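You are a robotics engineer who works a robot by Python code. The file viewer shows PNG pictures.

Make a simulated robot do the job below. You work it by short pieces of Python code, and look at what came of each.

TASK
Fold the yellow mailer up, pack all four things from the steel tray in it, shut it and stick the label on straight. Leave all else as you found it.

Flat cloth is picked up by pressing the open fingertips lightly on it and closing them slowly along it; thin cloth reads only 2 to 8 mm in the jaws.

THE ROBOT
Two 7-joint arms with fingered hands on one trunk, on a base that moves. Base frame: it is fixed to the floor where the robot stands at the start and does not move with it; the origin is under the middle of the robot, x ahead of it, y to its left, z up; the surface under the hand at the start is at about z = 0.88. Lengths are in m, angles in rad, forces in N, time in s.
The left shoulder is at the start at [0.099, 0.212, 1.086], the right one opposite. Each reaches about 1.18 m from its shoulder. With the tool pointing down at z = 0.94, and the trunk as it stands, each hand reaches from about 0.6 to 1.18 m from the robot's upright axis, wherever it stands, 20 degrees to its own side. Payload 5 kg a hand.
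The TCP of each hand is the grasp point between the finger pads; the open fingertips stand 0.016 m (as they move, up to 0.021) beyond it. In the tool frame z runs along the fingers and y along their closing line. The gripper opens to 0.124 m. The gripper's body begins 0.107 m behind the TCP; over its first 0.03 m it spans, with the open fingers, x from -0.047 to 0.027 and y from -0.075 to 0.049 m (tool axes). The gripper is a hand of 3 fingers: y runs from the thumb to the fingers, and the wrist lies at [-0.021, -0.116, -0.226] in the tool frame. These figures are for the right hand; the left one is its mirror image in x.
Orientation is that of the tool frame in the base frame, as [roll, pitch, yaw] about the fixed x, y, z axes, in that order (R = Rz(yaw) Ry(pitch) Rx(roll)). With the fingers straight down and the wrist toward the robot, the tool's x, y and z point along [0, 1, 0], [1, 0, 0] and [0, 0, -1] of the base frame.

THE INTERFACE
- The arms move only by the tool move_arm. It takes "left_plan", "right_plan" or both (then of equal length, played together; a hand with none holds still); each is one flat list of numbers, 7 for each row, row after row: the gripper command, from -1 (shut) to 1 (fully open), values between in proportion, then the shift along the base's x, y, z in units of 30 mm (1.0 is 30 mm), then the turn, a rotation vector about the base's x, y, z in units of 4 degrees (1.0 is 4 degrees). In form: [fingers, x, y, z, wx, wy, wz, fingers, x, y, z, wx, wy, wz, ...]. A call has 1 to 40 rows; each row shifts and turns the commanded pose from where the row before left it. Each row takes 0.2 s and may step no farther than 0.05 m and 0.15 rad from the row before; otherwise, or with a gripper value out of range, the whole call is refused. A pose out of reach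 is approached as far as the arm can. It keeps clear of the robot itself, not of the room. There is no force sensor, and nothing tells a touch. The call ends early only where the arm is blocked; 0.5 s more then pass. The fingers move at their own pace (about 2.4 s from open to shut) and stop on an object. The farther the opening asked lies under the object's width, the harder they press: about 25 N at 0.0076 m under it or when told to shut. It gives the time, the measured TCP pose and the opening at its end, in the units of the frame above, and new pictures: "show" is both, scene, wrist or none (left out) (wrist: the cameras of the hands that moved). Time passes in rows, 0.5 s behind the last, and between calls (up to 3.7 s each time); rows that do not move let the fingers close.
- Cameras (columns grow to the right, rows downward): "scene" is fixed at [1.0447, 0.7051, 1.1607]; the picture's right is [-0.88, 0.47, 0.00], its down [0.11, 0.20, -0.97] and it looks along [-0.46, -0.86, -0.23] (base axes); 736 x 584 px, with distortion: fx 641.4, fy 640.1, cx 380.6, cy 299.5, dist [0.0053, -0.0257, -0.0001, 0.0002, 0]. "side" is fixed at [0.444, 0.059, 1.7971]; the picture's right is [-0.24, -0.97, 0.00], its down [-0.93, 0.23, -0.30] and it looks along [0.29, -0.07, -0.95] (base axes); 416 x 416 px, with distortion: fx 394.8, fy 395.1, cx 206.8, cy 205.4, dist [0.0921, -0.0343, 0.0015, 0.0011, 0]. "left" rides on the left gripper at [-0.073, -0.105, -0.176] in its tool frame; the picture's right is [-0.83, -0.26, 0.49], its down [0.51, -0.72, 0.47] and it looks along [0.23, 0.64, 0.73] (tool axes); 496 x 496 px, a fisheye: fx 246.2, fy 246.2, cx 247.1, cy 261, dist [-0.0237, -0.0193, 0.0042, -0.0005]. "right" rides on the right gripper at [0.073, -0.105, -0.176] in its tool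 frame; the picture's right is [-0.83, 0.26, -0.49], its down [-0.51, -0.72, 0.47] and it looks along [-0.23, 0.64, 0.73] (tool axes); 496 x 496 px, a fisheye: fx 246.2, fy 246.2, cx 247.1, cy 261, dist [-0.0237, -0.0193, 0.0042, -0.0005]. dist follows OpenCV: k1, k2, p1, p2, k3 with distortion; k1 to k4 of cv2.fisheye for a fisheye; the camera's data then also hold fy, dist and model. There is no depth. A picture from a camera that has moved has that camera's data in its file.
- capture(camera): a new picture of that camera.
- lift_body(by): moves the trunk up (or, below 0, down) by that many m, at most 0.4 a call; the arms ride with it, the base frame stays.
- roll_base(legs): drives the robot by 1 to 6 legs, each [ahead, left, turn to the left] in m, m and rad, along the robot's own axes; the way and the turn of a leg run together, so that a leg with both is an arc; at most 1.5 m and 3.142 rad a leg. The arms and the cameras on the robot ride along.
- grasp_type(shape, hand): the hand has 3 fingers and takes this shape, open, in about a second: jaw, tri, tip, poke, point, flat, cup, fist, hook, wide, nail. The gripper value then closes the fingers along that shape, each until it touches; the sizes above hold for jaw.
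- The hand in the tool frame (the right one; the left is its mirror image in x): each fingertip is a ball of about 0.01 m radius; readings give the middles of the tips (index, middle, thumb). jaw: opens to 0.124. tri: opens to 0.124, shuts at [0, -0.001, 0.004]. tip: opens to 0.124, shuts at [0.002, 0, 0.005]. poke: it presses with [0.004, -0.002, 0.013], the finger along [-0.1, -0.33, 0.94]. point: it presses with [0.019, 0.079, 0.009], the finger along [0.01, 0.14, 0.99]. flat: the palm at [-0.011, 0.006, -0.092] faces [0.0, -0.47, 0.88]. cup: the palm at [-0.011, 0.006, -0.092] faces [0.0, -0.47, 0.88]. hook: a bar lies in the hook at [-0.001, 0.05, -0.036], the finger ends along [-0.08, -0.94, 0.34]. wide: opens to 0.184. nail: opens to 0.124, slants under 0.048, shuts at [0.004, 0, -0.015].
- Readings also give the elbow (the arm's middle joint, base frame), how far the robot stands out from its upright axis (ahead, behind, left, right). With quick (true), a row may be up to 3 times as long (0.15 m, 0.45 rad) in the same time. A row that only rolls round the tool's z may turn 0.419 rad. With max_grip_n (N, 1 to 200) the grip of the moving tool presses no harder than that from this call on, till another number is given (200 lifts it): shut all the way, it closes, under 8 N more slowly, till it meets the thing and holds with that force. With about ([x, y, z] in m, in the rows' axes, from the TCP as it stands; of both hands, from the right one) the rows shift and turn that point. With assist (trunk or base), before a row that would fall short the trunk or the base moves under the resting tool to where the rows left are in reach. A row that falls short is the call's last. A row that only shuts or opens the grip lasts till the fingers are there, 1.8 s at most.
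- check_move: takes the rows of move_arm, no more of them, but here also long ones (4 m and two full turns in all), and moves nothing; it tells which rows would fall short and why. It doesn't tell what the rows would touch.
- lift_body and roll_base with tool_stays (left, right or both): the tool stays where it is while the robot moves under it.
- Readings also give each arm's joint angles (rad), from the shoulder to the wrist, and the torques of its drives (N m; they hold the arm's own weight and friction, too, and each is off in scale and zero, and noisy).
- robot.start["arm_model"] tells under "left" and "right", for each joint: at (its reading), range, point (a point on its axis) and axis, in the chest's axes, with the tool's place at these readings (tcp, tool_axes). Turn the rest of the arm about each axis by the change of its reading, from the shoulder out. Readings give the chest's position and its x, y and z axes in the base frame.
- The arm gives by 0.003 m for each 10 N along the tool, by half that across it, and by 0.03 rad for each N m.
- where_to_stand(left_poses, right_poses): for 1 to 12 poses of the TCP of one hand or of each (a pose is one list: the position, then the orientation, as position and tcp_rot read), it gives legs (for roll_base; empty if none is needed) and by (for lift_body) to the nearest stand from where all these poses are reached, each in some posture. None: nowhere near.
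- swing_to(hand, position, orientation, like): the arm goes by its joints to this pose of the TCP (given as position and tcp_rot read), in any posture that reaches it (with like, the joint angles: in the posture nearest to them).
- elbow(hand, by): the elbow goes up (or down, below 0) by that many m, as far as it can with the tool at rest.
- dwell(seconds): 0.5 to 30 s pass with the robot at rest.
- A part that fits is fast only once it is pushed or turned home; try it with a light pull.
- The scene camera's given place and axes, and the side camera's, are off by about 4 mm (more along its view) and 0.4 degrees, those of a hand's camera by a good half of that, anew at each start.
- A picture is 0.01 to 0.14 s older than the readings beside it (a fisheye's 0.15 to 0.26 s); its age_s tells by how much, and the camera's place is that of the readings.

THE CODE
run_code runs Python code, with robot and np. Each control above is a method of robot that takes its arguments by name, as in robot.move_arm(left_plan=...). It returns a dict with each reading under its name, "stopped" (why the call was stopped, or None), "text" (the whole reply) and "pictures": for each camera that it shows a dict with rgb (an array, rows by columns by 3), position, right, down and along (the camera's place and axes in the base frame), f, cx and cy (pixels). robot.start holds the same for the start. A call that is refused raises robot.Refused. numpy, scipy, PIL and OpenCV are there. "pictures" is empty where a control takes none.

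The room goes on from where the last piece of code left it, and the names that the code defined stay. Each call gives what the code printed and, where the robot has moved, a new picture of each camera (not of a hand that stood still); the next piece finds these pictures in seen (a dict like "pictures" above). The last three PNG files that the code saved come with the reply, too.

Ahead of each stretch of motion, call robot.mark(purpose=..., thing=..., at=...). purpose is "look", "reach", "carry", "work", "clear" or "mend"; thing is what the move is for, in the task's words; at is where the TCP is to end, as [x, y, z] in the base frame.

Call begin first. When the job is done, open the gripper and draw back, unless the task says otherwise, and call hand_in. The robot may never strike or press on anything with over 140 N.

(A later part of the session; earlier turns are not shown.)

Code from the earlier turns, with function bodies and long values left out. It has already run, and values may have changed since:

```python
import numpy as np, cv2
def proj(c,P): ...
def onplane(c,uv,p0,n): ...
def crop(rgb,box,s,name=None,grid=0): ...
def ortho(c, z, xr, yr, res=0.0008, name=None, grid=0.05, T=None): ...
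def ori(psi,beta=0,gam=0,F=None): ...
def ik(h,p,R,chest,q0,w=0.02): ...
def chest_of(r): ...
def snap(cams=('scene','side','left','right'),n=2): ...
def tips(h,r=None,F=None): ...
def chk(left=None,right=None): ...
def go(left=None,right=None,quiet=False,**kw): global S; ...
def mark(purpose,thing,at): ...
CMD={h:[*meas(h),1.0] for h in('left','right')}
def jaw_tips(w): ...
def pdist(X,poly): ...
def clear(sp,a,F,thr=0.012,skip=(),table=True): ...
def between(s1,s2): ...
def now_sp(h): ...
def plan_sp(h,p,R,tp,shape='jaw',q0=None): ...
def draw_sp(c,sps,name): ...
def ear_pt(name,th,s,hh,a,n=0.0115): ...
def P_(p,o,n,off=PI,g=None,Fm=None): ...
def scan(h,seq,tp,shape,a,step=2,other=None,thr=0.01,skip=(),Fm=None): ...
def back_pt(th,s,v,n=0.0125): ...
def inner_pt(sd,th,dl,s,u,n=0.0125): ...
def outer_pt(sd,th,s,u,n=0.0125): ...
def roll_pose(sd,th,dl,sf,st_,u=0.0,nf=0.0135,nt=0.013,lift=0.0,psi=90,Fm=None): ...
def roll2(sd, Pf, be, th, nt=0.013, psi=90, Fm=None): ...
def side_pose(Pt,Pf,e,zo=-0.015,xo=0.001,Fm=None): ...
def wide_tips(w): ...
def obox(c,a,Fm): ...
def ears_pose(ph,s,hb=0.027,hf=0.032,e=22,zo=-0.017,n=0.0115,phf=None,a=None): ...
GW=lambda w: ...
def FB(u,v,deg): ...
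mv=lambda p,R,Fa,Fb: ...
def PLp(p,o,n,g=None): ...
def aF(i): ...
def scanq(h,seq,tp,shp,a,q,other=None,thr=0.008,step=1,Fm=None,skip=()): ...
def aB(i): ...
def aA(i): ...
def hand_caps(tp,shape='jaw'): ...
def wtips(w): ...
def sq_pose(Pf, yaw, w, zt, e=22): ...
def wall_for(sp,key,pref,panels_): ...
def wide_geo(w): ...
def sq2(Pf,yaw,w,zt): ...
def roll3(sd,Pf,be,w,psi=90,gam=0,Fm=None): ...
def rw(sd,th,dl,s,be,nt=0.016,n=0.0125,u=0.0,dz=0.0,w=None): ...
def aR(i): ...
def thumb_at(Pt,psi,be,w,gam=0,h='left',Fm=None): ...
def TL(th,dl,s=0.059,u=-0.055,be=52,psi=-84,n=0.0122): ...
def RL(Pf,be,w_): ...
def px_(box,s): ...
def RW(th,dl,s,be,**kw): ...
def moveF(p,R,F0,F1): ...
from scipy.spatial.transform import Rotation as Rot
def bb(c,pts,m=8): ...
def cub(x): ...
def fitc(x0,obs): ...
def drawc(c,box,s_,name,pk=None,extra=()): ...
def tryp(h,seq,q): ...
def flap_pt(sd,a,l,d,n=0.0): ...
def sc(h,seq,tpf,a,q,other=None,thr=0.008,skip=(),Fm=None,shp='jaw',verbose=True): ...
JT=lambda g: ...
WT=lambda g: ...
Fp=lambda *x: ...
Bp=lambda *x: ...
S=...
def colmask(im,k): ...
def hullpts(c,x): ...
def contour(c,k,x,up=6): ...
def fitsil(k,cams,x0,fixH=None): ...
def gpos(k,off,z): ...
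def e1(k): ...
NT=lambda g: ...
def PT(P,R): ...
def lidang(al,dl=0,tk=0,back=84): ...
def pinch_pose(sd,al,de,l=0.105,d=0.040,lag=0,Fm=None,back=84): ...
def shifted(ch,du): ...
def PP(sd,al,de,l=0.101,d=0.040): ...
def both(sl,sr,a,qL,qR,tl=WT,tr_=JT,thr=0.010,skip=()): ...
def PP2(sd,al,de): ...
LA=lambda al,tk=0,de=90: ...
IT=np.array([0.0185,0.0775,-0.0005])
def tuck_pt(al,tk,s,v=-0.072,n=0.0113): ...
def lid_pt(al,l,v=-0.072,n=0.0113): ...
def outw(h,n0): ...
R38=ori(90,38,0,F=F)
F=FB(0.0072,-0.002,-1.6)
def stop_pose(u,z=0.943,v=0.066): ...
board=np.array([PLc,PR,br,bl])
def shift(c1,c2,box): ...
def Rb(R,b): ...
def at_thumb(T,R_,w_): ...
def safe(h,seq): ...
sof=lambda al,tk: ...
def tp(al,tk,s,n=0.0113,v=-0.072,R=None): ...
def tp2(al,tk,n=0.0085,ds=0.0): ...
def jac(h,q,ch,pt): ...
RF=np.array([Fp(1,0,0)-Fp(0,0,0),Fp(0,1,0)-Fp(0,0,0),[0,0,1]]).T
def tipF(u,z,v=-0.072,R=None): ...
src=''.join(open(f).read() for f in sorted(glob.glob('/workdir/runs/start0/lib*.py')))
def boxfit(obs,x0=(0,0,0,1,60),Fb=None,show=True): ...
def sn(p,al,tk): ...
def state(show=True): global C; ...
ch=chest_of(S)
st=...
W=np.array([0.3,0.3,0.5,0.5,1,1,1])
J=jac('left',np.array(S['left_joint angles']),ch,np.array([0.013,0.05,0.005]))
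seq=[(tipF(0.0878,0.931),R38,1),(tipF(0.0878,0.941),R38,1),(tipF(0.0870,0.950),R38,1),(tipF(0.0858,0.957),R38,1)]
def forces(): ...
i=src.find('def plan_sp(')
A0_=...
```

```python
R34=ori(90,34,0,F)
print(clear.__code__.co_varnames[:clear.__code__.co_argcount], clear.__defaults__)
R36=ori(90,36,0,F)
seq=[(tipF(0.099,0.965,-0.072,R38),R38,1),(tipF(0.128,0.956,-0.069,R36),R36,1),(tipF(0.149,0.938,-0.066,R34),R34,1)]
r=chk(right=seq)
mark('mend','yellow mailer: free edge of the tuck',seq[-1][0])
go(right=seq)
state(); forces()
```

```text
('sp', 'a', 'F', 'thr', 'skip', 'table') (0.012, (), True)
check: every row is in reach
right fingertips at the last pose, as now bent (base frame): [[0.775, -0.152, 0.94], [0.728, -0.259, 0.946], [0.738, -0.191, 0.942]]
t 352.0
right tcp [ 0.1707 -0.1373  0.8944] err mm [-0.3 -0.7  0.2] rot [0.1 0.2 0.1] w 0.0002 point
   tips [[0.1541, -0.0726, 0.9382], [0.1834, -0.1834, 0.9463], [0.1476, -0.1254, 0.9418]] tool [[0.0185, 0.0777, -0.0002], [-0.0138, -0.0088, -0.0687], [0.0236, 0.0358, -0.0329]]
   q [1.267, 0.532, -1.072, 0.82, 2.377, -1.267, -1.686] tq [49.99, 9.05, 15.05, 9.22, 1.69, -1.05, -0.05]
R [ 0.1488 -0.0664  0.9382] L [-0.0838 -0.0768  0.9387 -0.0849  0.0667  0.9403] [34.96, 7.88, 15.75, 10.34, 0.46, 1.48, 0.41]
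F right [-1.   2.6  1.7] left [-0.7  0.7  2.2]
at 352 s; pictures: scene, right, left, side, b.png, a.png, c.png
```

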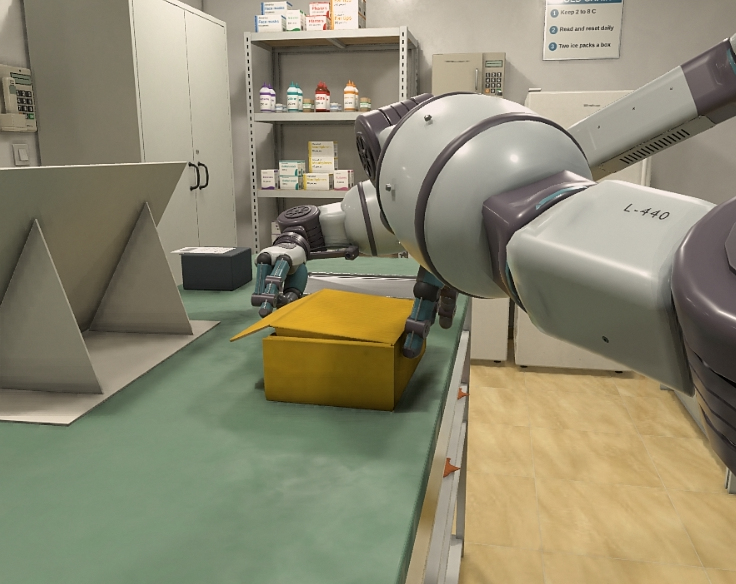

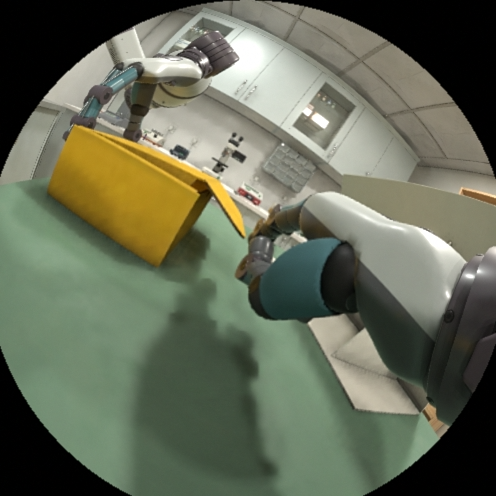

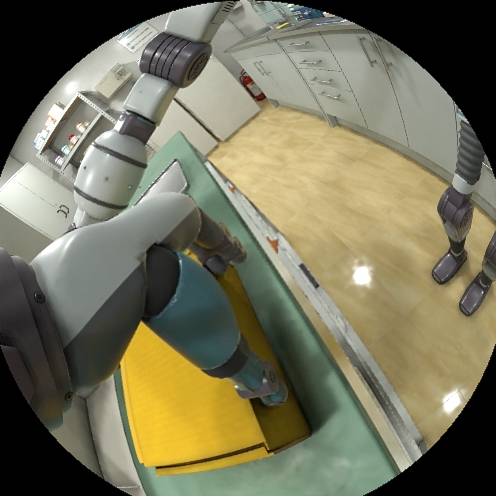

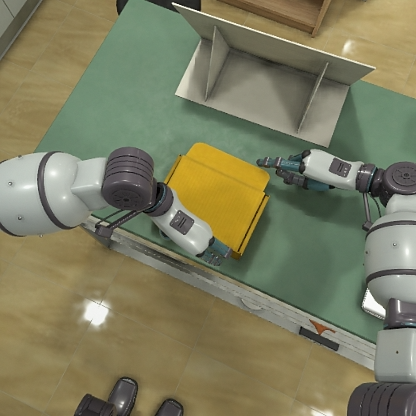

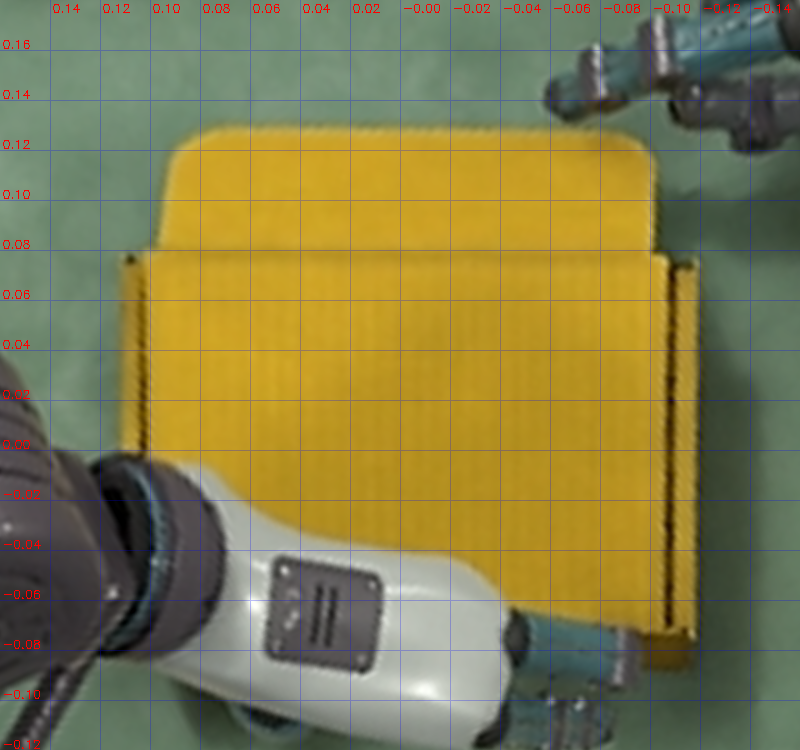

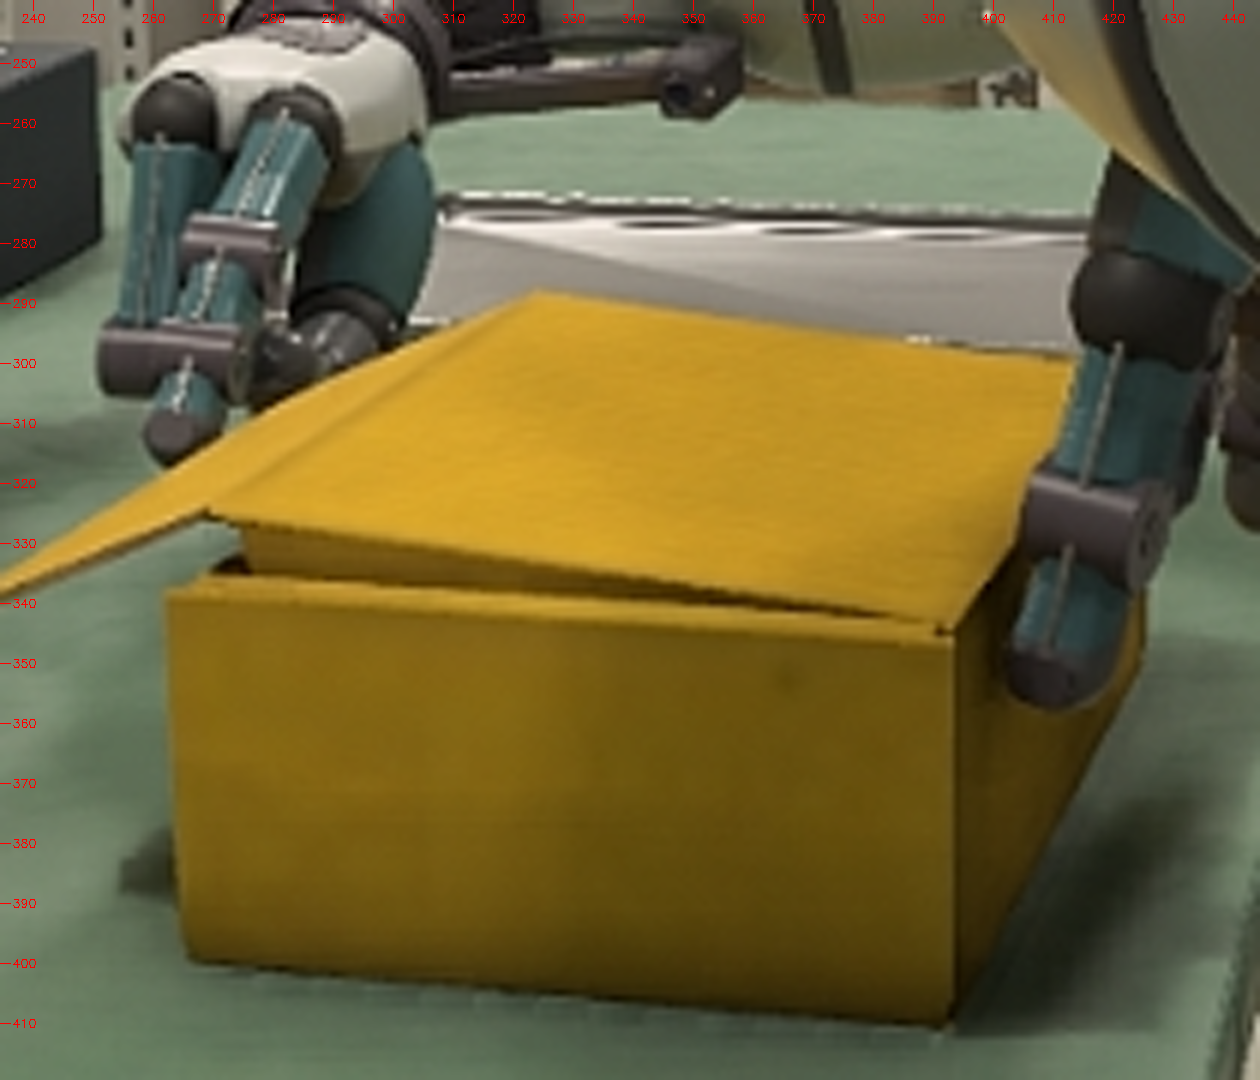

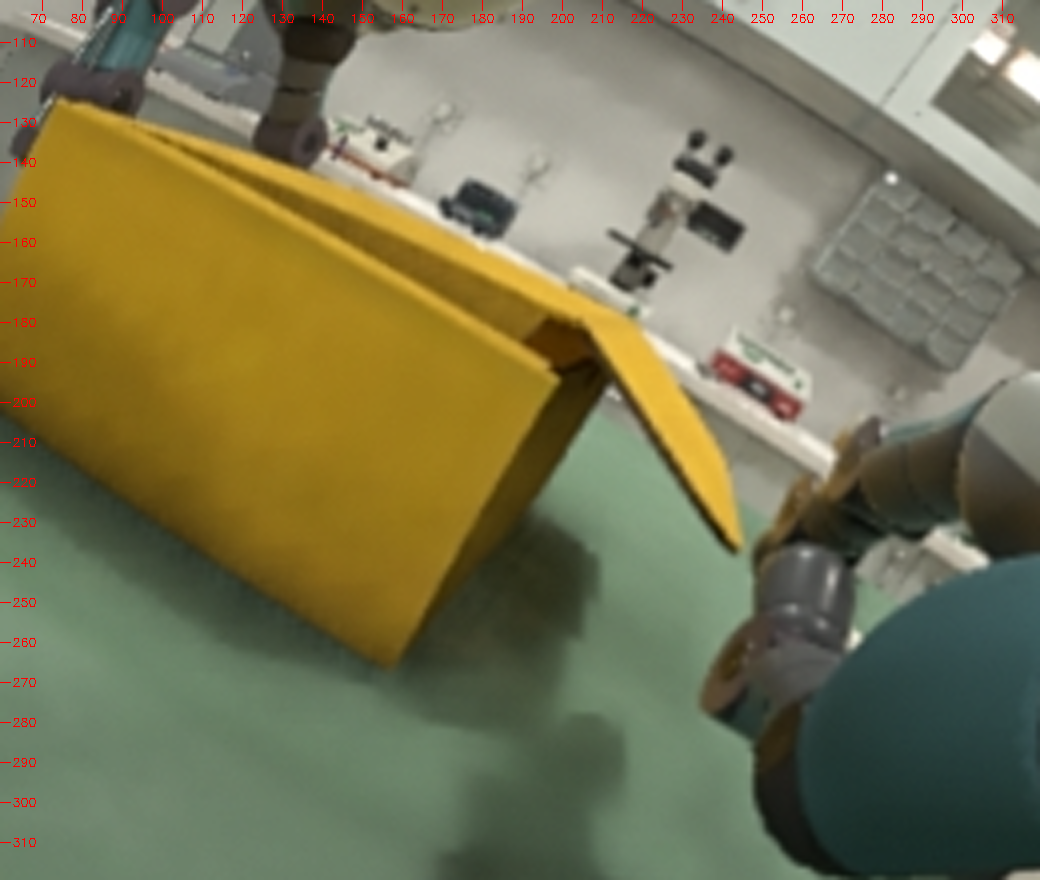

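```python
C=snap(('scene','side','right'))
sC=C['scene']; rC=C['right']
crop(sC['rgb'],(215,280,335,360),10,'a.png',10)
crop(rC['rgb'],(140,160,290,280),8,'c.png',10)
ortho(C['side'],0.94,(0.04,0.18),(-0.14,0.14),0.00025,'b.png',0.01,T=F)
print(S['time_s'])
```

```text
352.0
at 352 s; pictures: a.png, c.png, b.png
```

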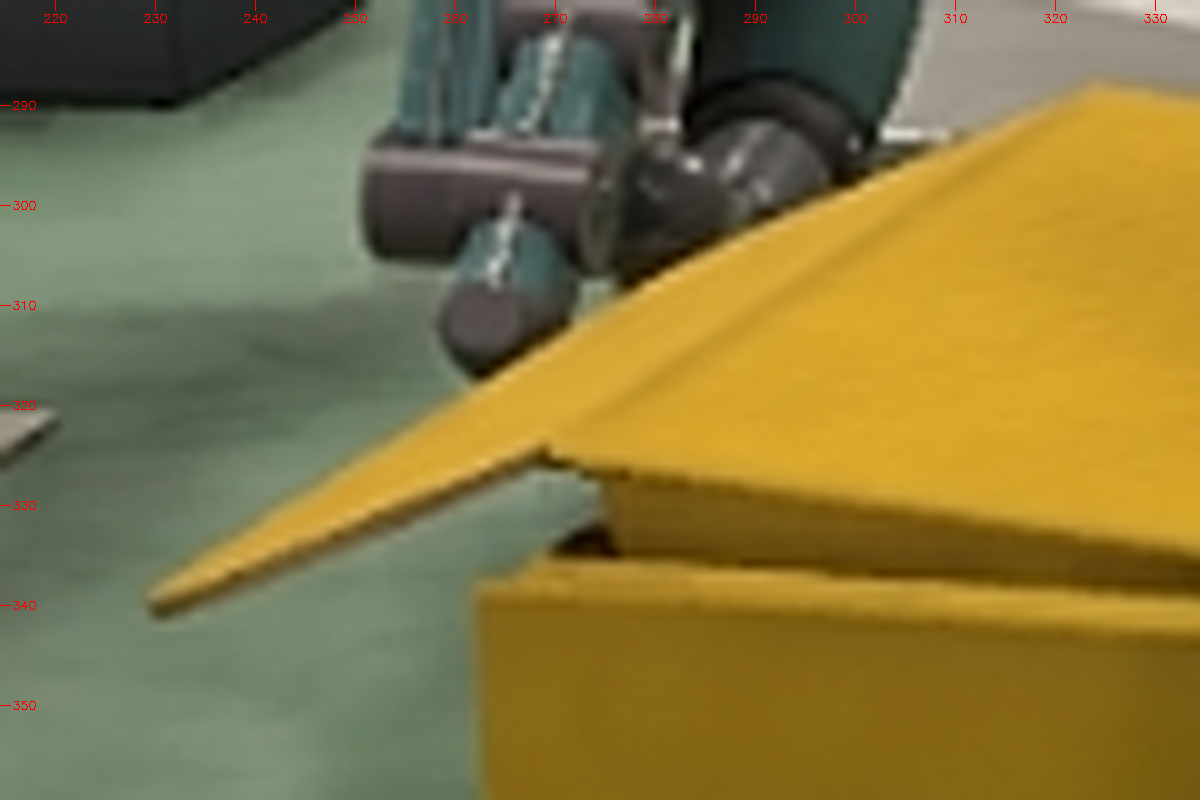

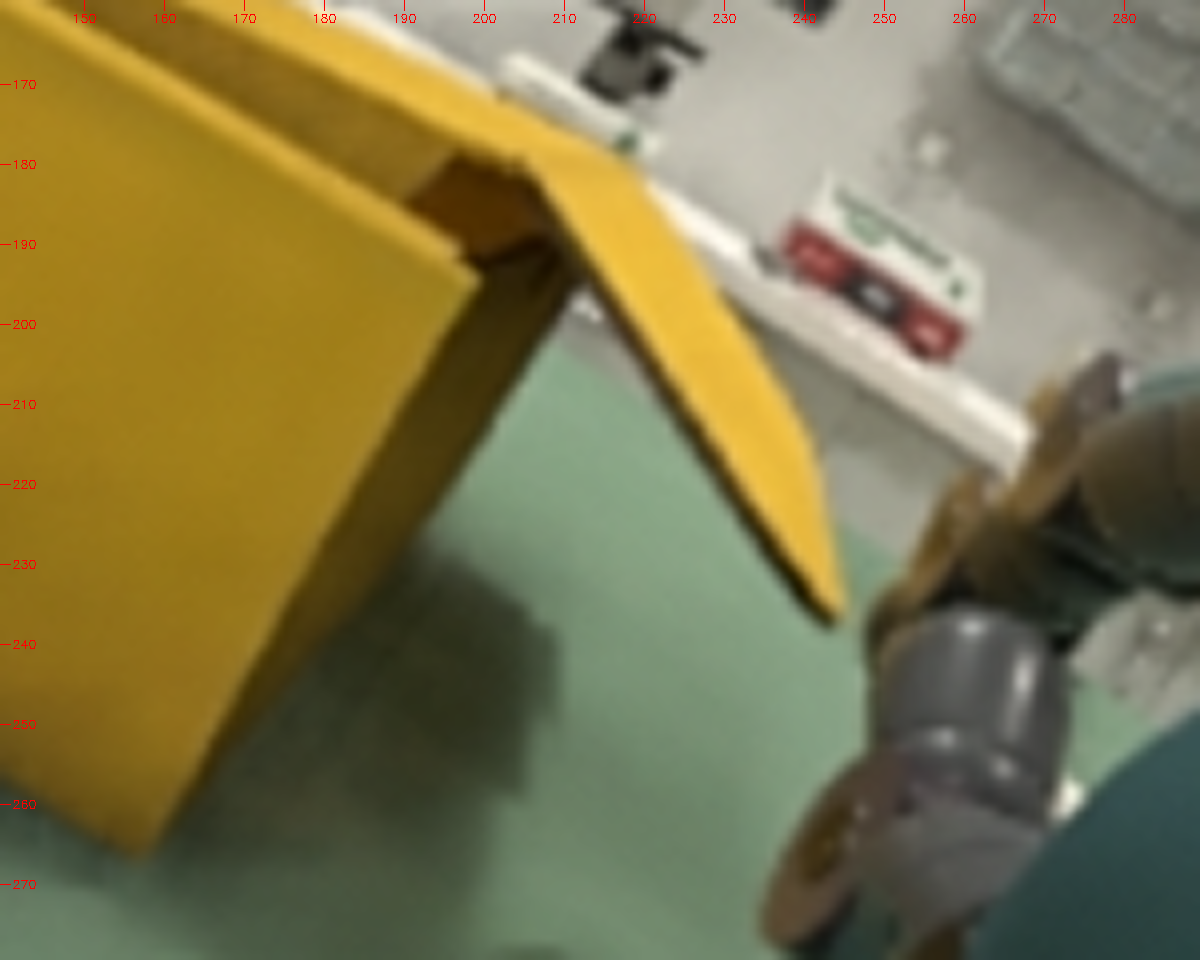

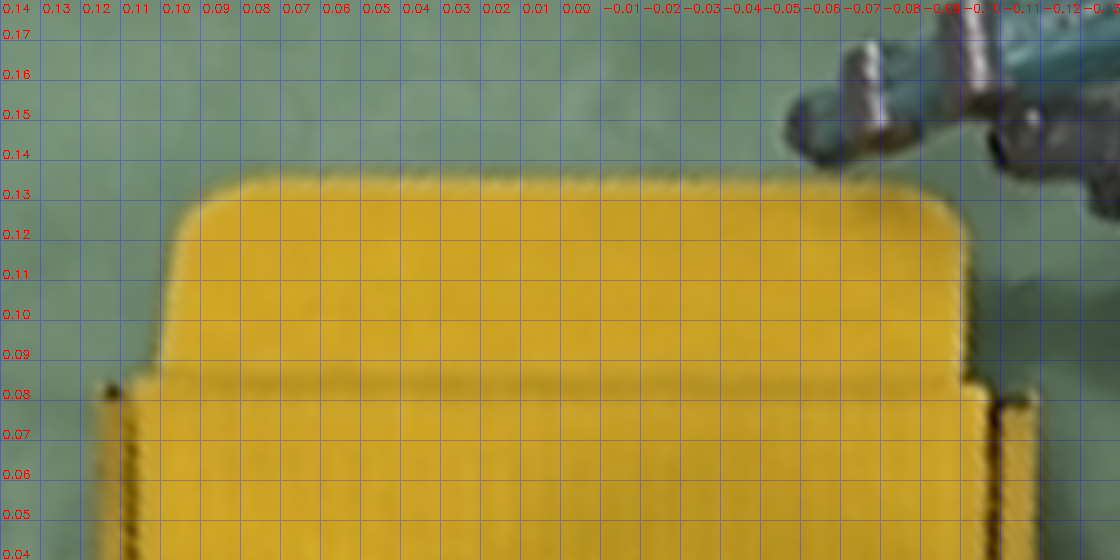

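```python
obs=[(sC,('b',0.074,0.1135,0.878),(265.6,399.5)),(sC,('b',-0.074,0.1135,0.878),(393,410.7)),(sC,('b',0.074,0.1135,0.955),(262.2,338.5)),(sC,('b',-0.074,0.1135,0.955),(393,346.5)),
(sC,('b',-0.074,-0.1135,0.878),(425,350)),
(rC,('b',0.074,-0.1135,0.878),(157.5,267)),(rC,('b',0.074,-0.1135,0.955),(199.5,194.5)),(rC,('b',-0.074,-0.1135,0.955),(73,124.5)),
(sC,('t',0,0.099),(269,325)),(sC,('t',0,-0.099),(324,288.5)),(sC,('t',0.066,0.082),(230,340)),(rC,('t',0,-0.099),(205,180.5)),(rC,('t',0.066,-0.082),(244.3,236.5))]
x,F2=boxfit(obs,(0,0,0,4,27))
for v in (-0.08,-0.066,0,0.08): print(F.inv(F2(tuck_pt(x[3],x[4],0.067,v,0))))
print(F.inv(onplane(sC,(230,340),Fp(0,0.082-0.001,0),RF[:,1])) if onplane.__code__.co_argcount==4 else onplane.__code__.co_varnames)
print(F.inv(onplane(rC,(244.3,236.5),Fp(0,-0.083,0),RF[:,1])))
print(proj(sC,F(tips('right',F=F)[0])),proj(rC,F(tips('right',F=F)[0])))
```

```text
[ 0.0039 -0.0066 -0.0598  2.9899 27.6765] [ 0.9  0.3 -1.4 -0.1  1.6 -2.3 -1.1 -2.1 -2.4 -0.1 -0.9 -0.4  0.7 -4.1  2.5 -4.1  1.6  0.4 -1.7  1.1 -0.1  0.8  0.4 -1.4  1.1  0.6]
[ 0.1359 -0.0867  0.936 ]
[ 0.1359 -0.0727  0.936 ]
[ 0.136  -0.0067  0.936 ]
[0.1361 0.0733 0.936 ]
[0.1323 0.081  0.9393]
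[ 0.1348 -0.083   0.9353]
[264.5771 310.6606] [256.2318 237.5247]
at 352 s; pictures: none, as the robot has not moved
```

```python
e0=np.array([0.1355,0,0.938])-tuck_pt(3,27.7,0.067,0,0)
print(e0)
def edge(al,tk,bl=1.0,du=0.0):
    p=tuck_pt(al,tk,0.067,0,0)+e0+np.array([0.0105+du,-0.066+0.0065*bl,-0.003+0.006*bl])
    return p
pts=[np.array([0.1455,-0.066,0.935]),np.array([0.1405,-0.066,0.9352]),edge(8,42,0.7,-0.002),edge(12.5,50,1,-0.003),edge(17,58,1,-0.004)]
print(np.round(pts,4))
seq=[(tipF(p[0],p[2],p[1],R34),R34,1) for p in pts]
full=seq+[(tipF(p[0],p[2],p[1],R34),R34,1) for p in (edge(25,70,1,-0.004),edge(33,82,1,-0.004))]
r=chk(right=full)
print('left vs lid',clear(now_sp('left'),LA(35,85,89),F,0.012))
```

```text
[0.0034 0.     0.002 ]
[[ 0.1455 -0.066   0.935 ]
 [ 0.1405 -0.066   0.9352]
 [ 0.1375 -0.0614  0.9422]
 [ 0.1321 -0.0595  0.9518]
 [ 0.1256 -0.0595  0.9595]]
check: every row is in reach
right fingertips at the last pose, as now bent (base frame): [[0.743, -0.118, 0.989], [0.697, -0.224, 0.997], [0.706, -0.155, 0.993]]
left vs lid {'mid3/back': 0, 'th3/back': 1, 'mid2/back': 2, 'mid2/lid': 2, 'mid3/lid': 3, 'th3/lid': 3, 'th2/back': 4, 'th2/lid': 4}
at 352 s; pictures: scene, side
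```

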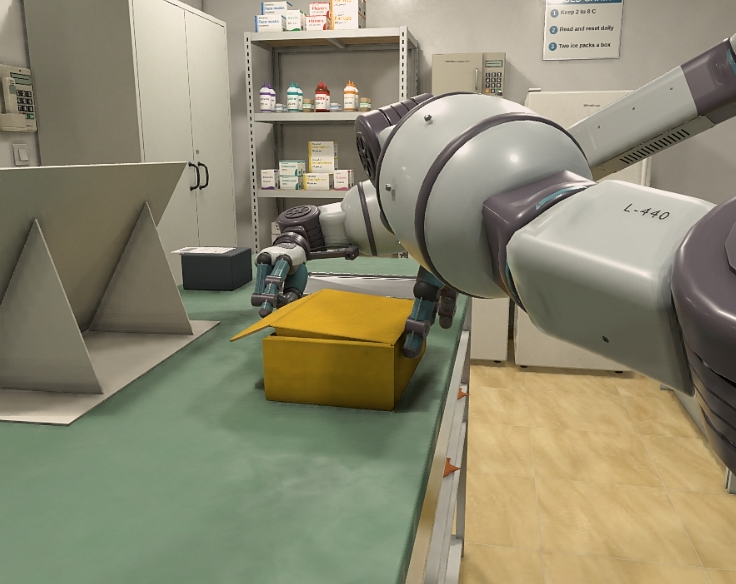

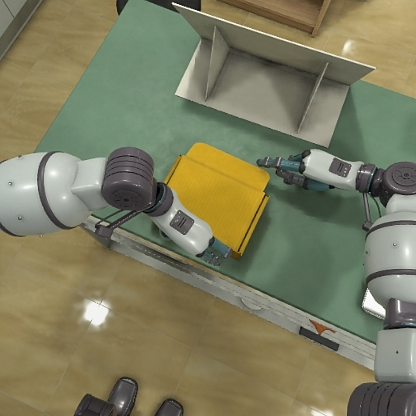

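```python
pts=[np.array([0.1445,-0.067,0.935]),np.array([0.1370,-0.067,0.9352]),edge(8,42,0.7,-0.005),edge(12.5,50,1,-0.006),edge(17,58,1,-0.007)]
seq=[(tipF(p[0],p[2],p[1]-(0.001 if k>1 else 0),R34),R34,1) for k,p in enumerate(pts)]
mark('work','yellow mailer: tuck of the lid',seq[-1][0])
go(right=seq)
state(); forces()
```

```text
t 353.6
right tcp [ 0.1453 -0.1322  0.9154] err mm [ 0.5 -1.8 -0.3] rot [-0.2  0.5 -0.4] w 0.1189 point
   tips [[0.131, -0.0674, 0.9577], [0.1579, -0.1782, 0.9675], [0.1225, -0.1199, 0.9628]] tool [[0.0169, 0.0769, 0.0007], [-0.0138, -0.0088, -0.0687], [0.0236, 0.0358, -0.0329]]
   q [1.232, 0.613, -1.056, 1.012, 2.356, -1.189, -1.593] tq [45.16, 8.27, 15.8, 10.85, 1.68, -2.28, -0.12]
R [ 0.1256 -0.0619  0.9577] L [-0.0853 -0.0766  0.9378 -0.0862  0.0669  0.939 ] [35.32, 7.31, 16.79, 8.7, -0.35, 2.13, 0.1]
F right [-5.5  2.6  2. ] left [ 3.3 -1.   0.8]
at 354 s; pictures: scene, right, left, side, b.png, a.png, c.png
```

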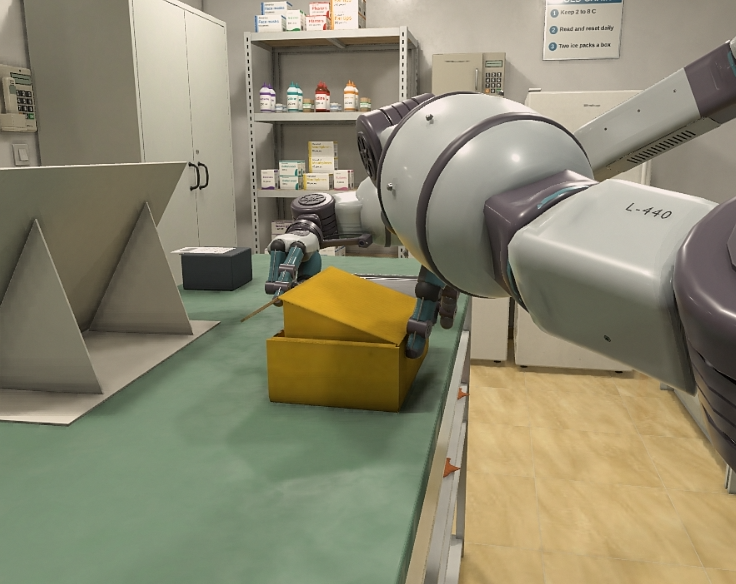

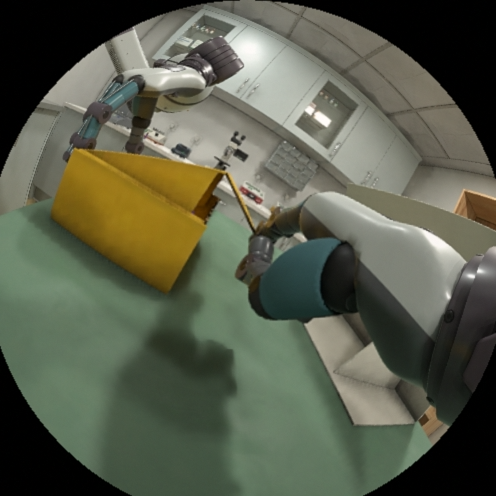

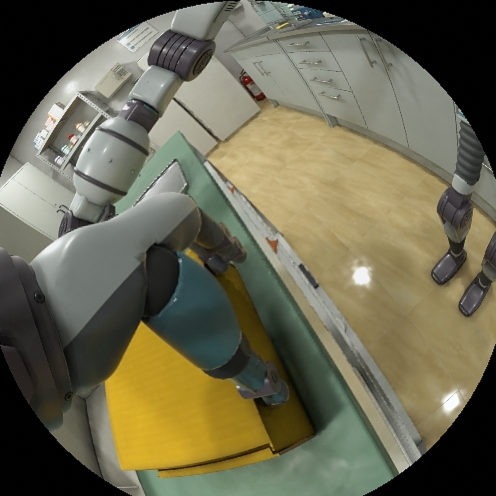

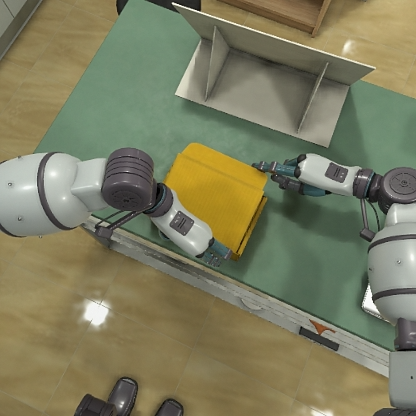

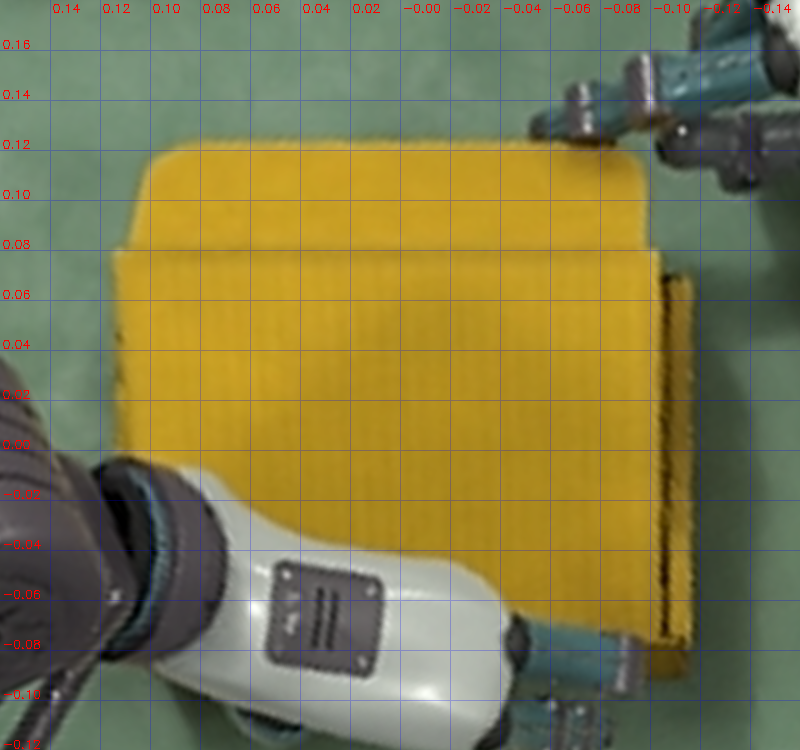

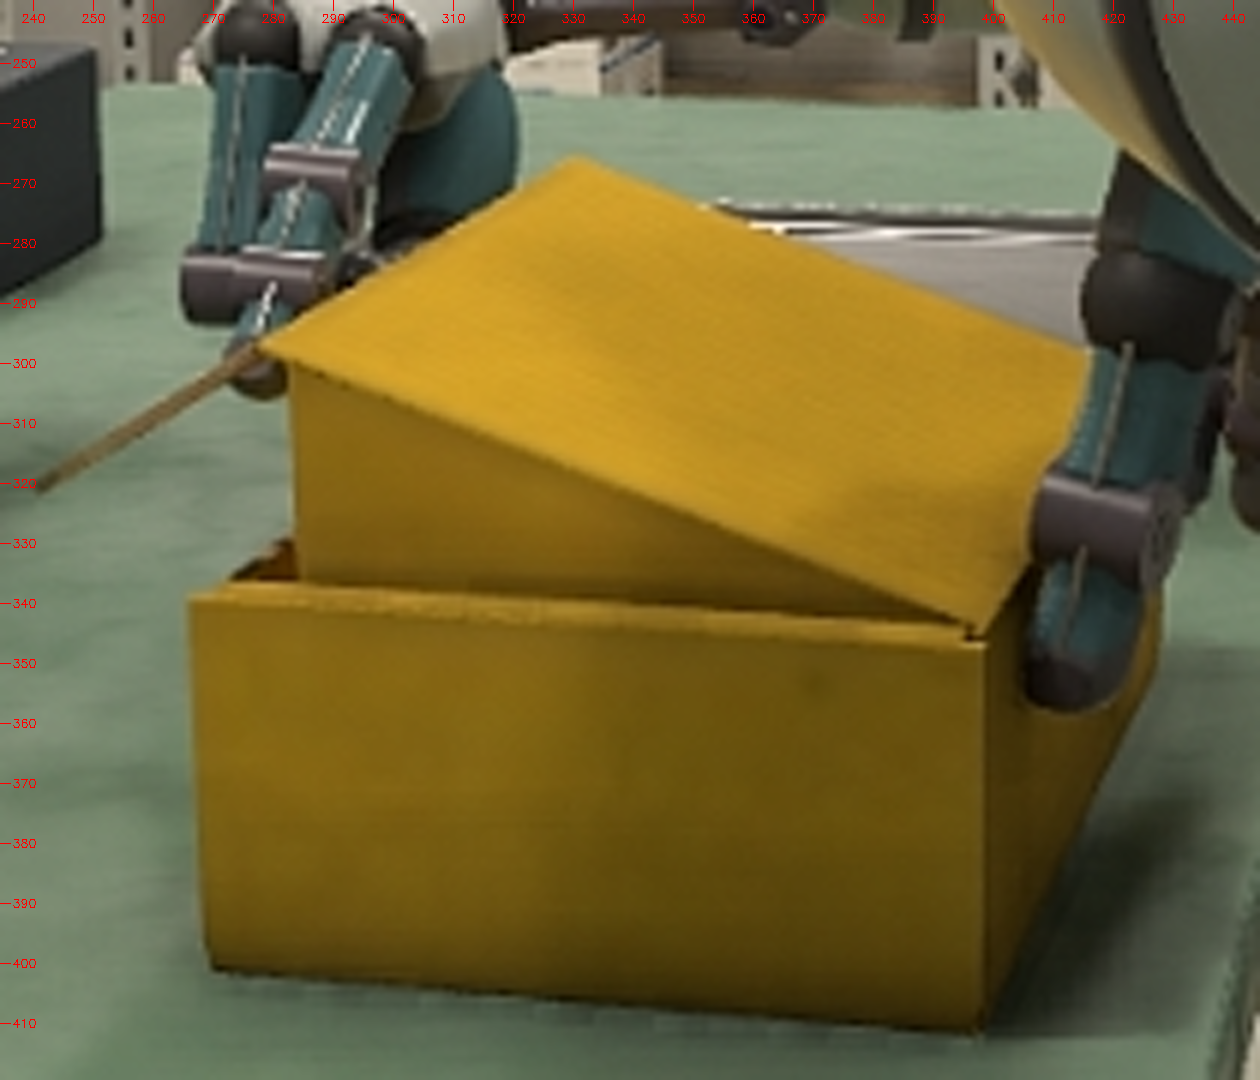

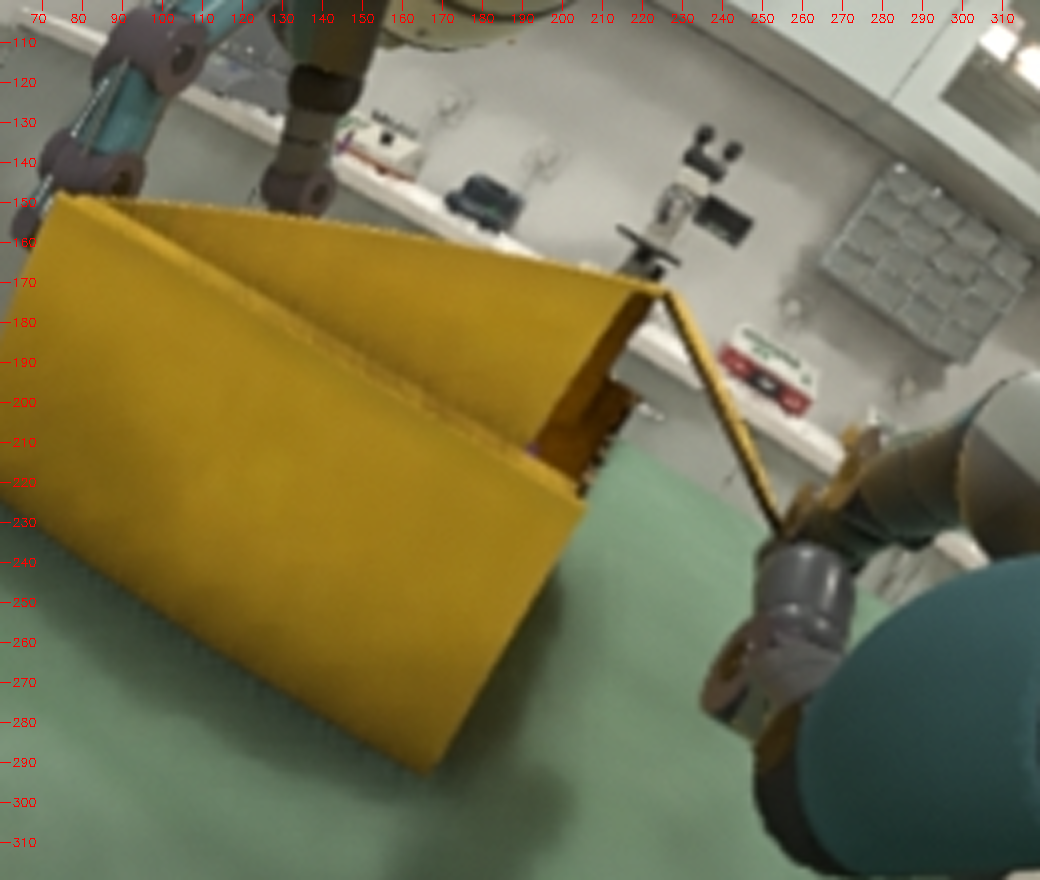

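```python
sC=C['scene']; rC=C['right']
print(F.inv(onplane(sC,(241,321),Fp(0,0.082,0),RF[:,1])), F.inv(onplane(sC,(277.5,297),Fp(0,0.099,0),RF[:,1])))
print(F.inv(onplane(rC,(226,172),Fp(0,-0.1,0),RF[:,1])), F.inv(onplane(rC,(255,233),Fp(0,-0.09,0),RF[:,1])))
obs=[(sC,('b',0.074,0.1135,0.878),(269.5,401)),(sC,('b',-0.074,0.1135,0.878),(398,411.5)),(sC,('b',0.074,0.1135,0.955),(265.8,339.3)),(sC,('b',-0.074,0.1135,0.955),(398.3,347)),
(sC,('b',-0.074,-0.1135,0.878),(428,350)),
(rC,('b',0.074,-0.1135,0.878),(166.5,293.5)),(rC,('b',0.074,-0.1135,0.955),(206,226)),(rC,('b',-0.074,-0.1135,0.955),(73.5,148)),
(sC,('t',0,0.099),(277.5,297)),(sC,('t',0,-0.099),(330,265.7)),(sC,('t',0.066,0.082),(241,321)),(rC,('t',0,-0.099),(226,172))]
x,F2=boxfit(obs,(0,0,0,17,50))
print(F.inv(F2(tuck_pt(x[3],x[4],0.067,-0.066,0))))
crop(rC['rgb'],(215,190,305,270),12,'c.png',10)
crop(sC['rgb'],(235,260,325,330),12,'a.png',10)
```

```text
[0.1164 0.082  0.964 ] [0.0628 0.099  0.9996]
[ 0.0635 -0.1     0.9988] [ 0.1162 -0.09    0.9658]
[-0.0019 -0.0027  0.3429 17.3582 50.5484] [ 0.9  0.6 -1.2  0.8  2.  -1.7 -1.1 -1.3 -2.4  0.8 -1.5  1.1  0.2 -2.3  1.2 -1.6  1.1 -0.2 -1.5  0.6 -0.3  0.2  0.5 -0.4]
[ 0.1195 -0.068   0.9626]
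at 354 s; pictures: c.png, a.png
```

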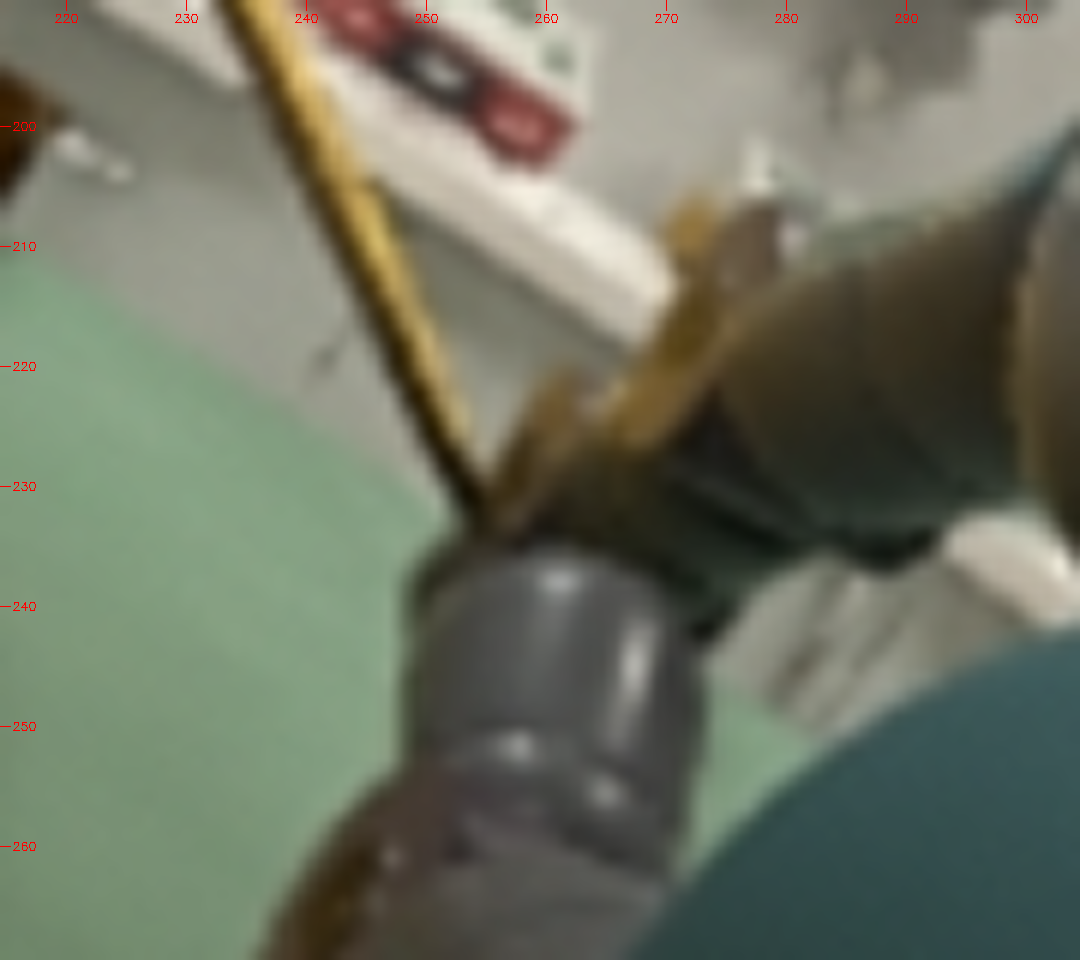

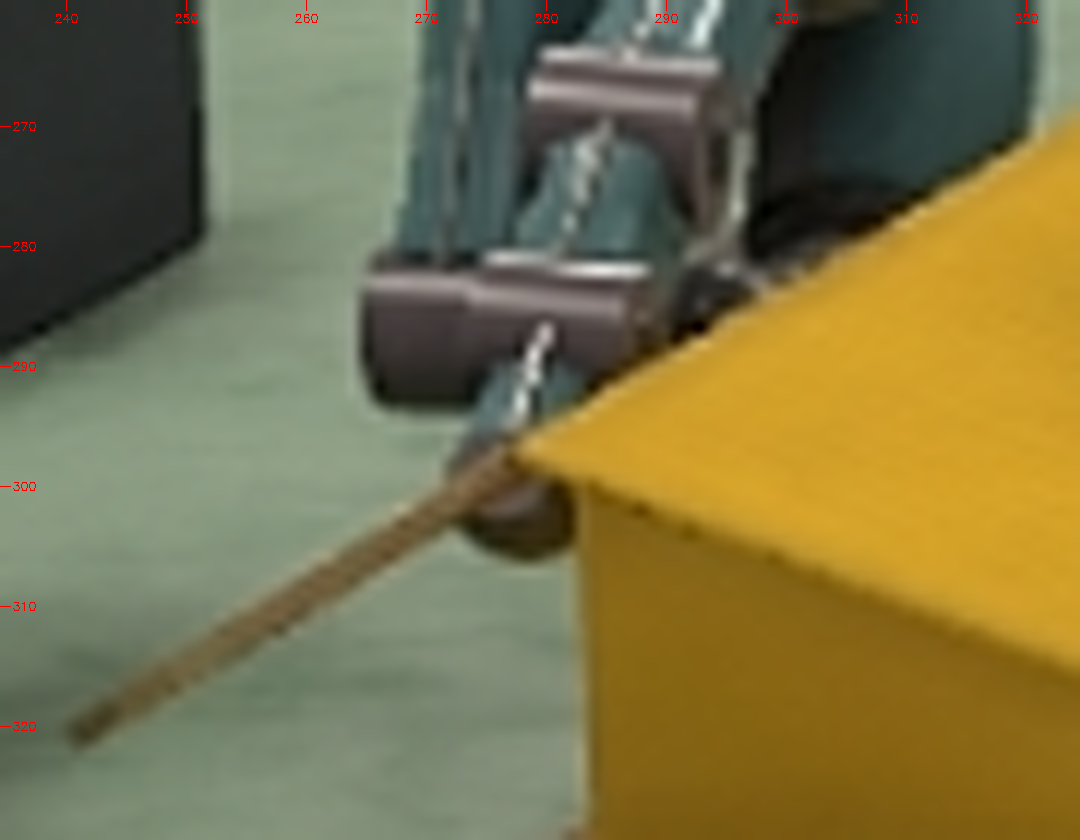

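```python
def cmdtip(): return F.inv(CMD['right'][0]+CMD['right'][1]@IT)
c0=cmdtip(); E0=tuck_pt(17.4,50.5,0.067,0,0)
pts=[c0+tuck_pt(a,t,0.067,0,0)-E0 for a,t in ((22,60),(26.5,70),(30.5,81),(33.5,91))]
print(np.round(pts,4))
seq=[(tipF(p[0],p[2],p[1],R34),R34,1) for p in pts]
mark('work','yellow mailer: tuck of the lid',seq[-1][0])
go(right=seq)
state(); forces()
```

```text
[[ 0.1154 -0.0605  0.9657]
 [ 0.1066 -0.0605  0.9711]
 [ 0.0958 -0.0605  0.9743]
 [ 0.0852 -0.0605  0.9759]]
t 354.9
right tcp [ 0.1074 -0.1311  0.9323] err mm [ 0.  -1.8  0.2] rot [-0.2  0.3 -0.4] w 0.0 point
   tips [[0.0902, -0.0654, 0.9754], [0.12, -0.1771, 0.9844], [0.0845, -0.1189, 0.9797]] tool [[0.0198, 0.078, 0.0005], [-0.0138, -0.0088, -0.0687], [0.0236, 0.0358, -0.0329]]
   q [1.196, 0.709, -1.059, 1.208, 2.361, -1.11, -1.532] tq [43.03, 9.66, 16.91, 10.29, 1.53, -1.67, 0.13]
R [ 0.0847 -0.061   0.9754] L [-0.0845 -0.0769  0.937  -0.0857  0.0627  0.9377] [34.45, 8.54, 16.7, 7.63, -0.25, 2.01, 0.03]
F right [-3.7  1.6  1.4] left [ 3.6 -0.1 -0.1]
at 356 s; pictures: scene, right, side, b.png, a.png, c.png
```

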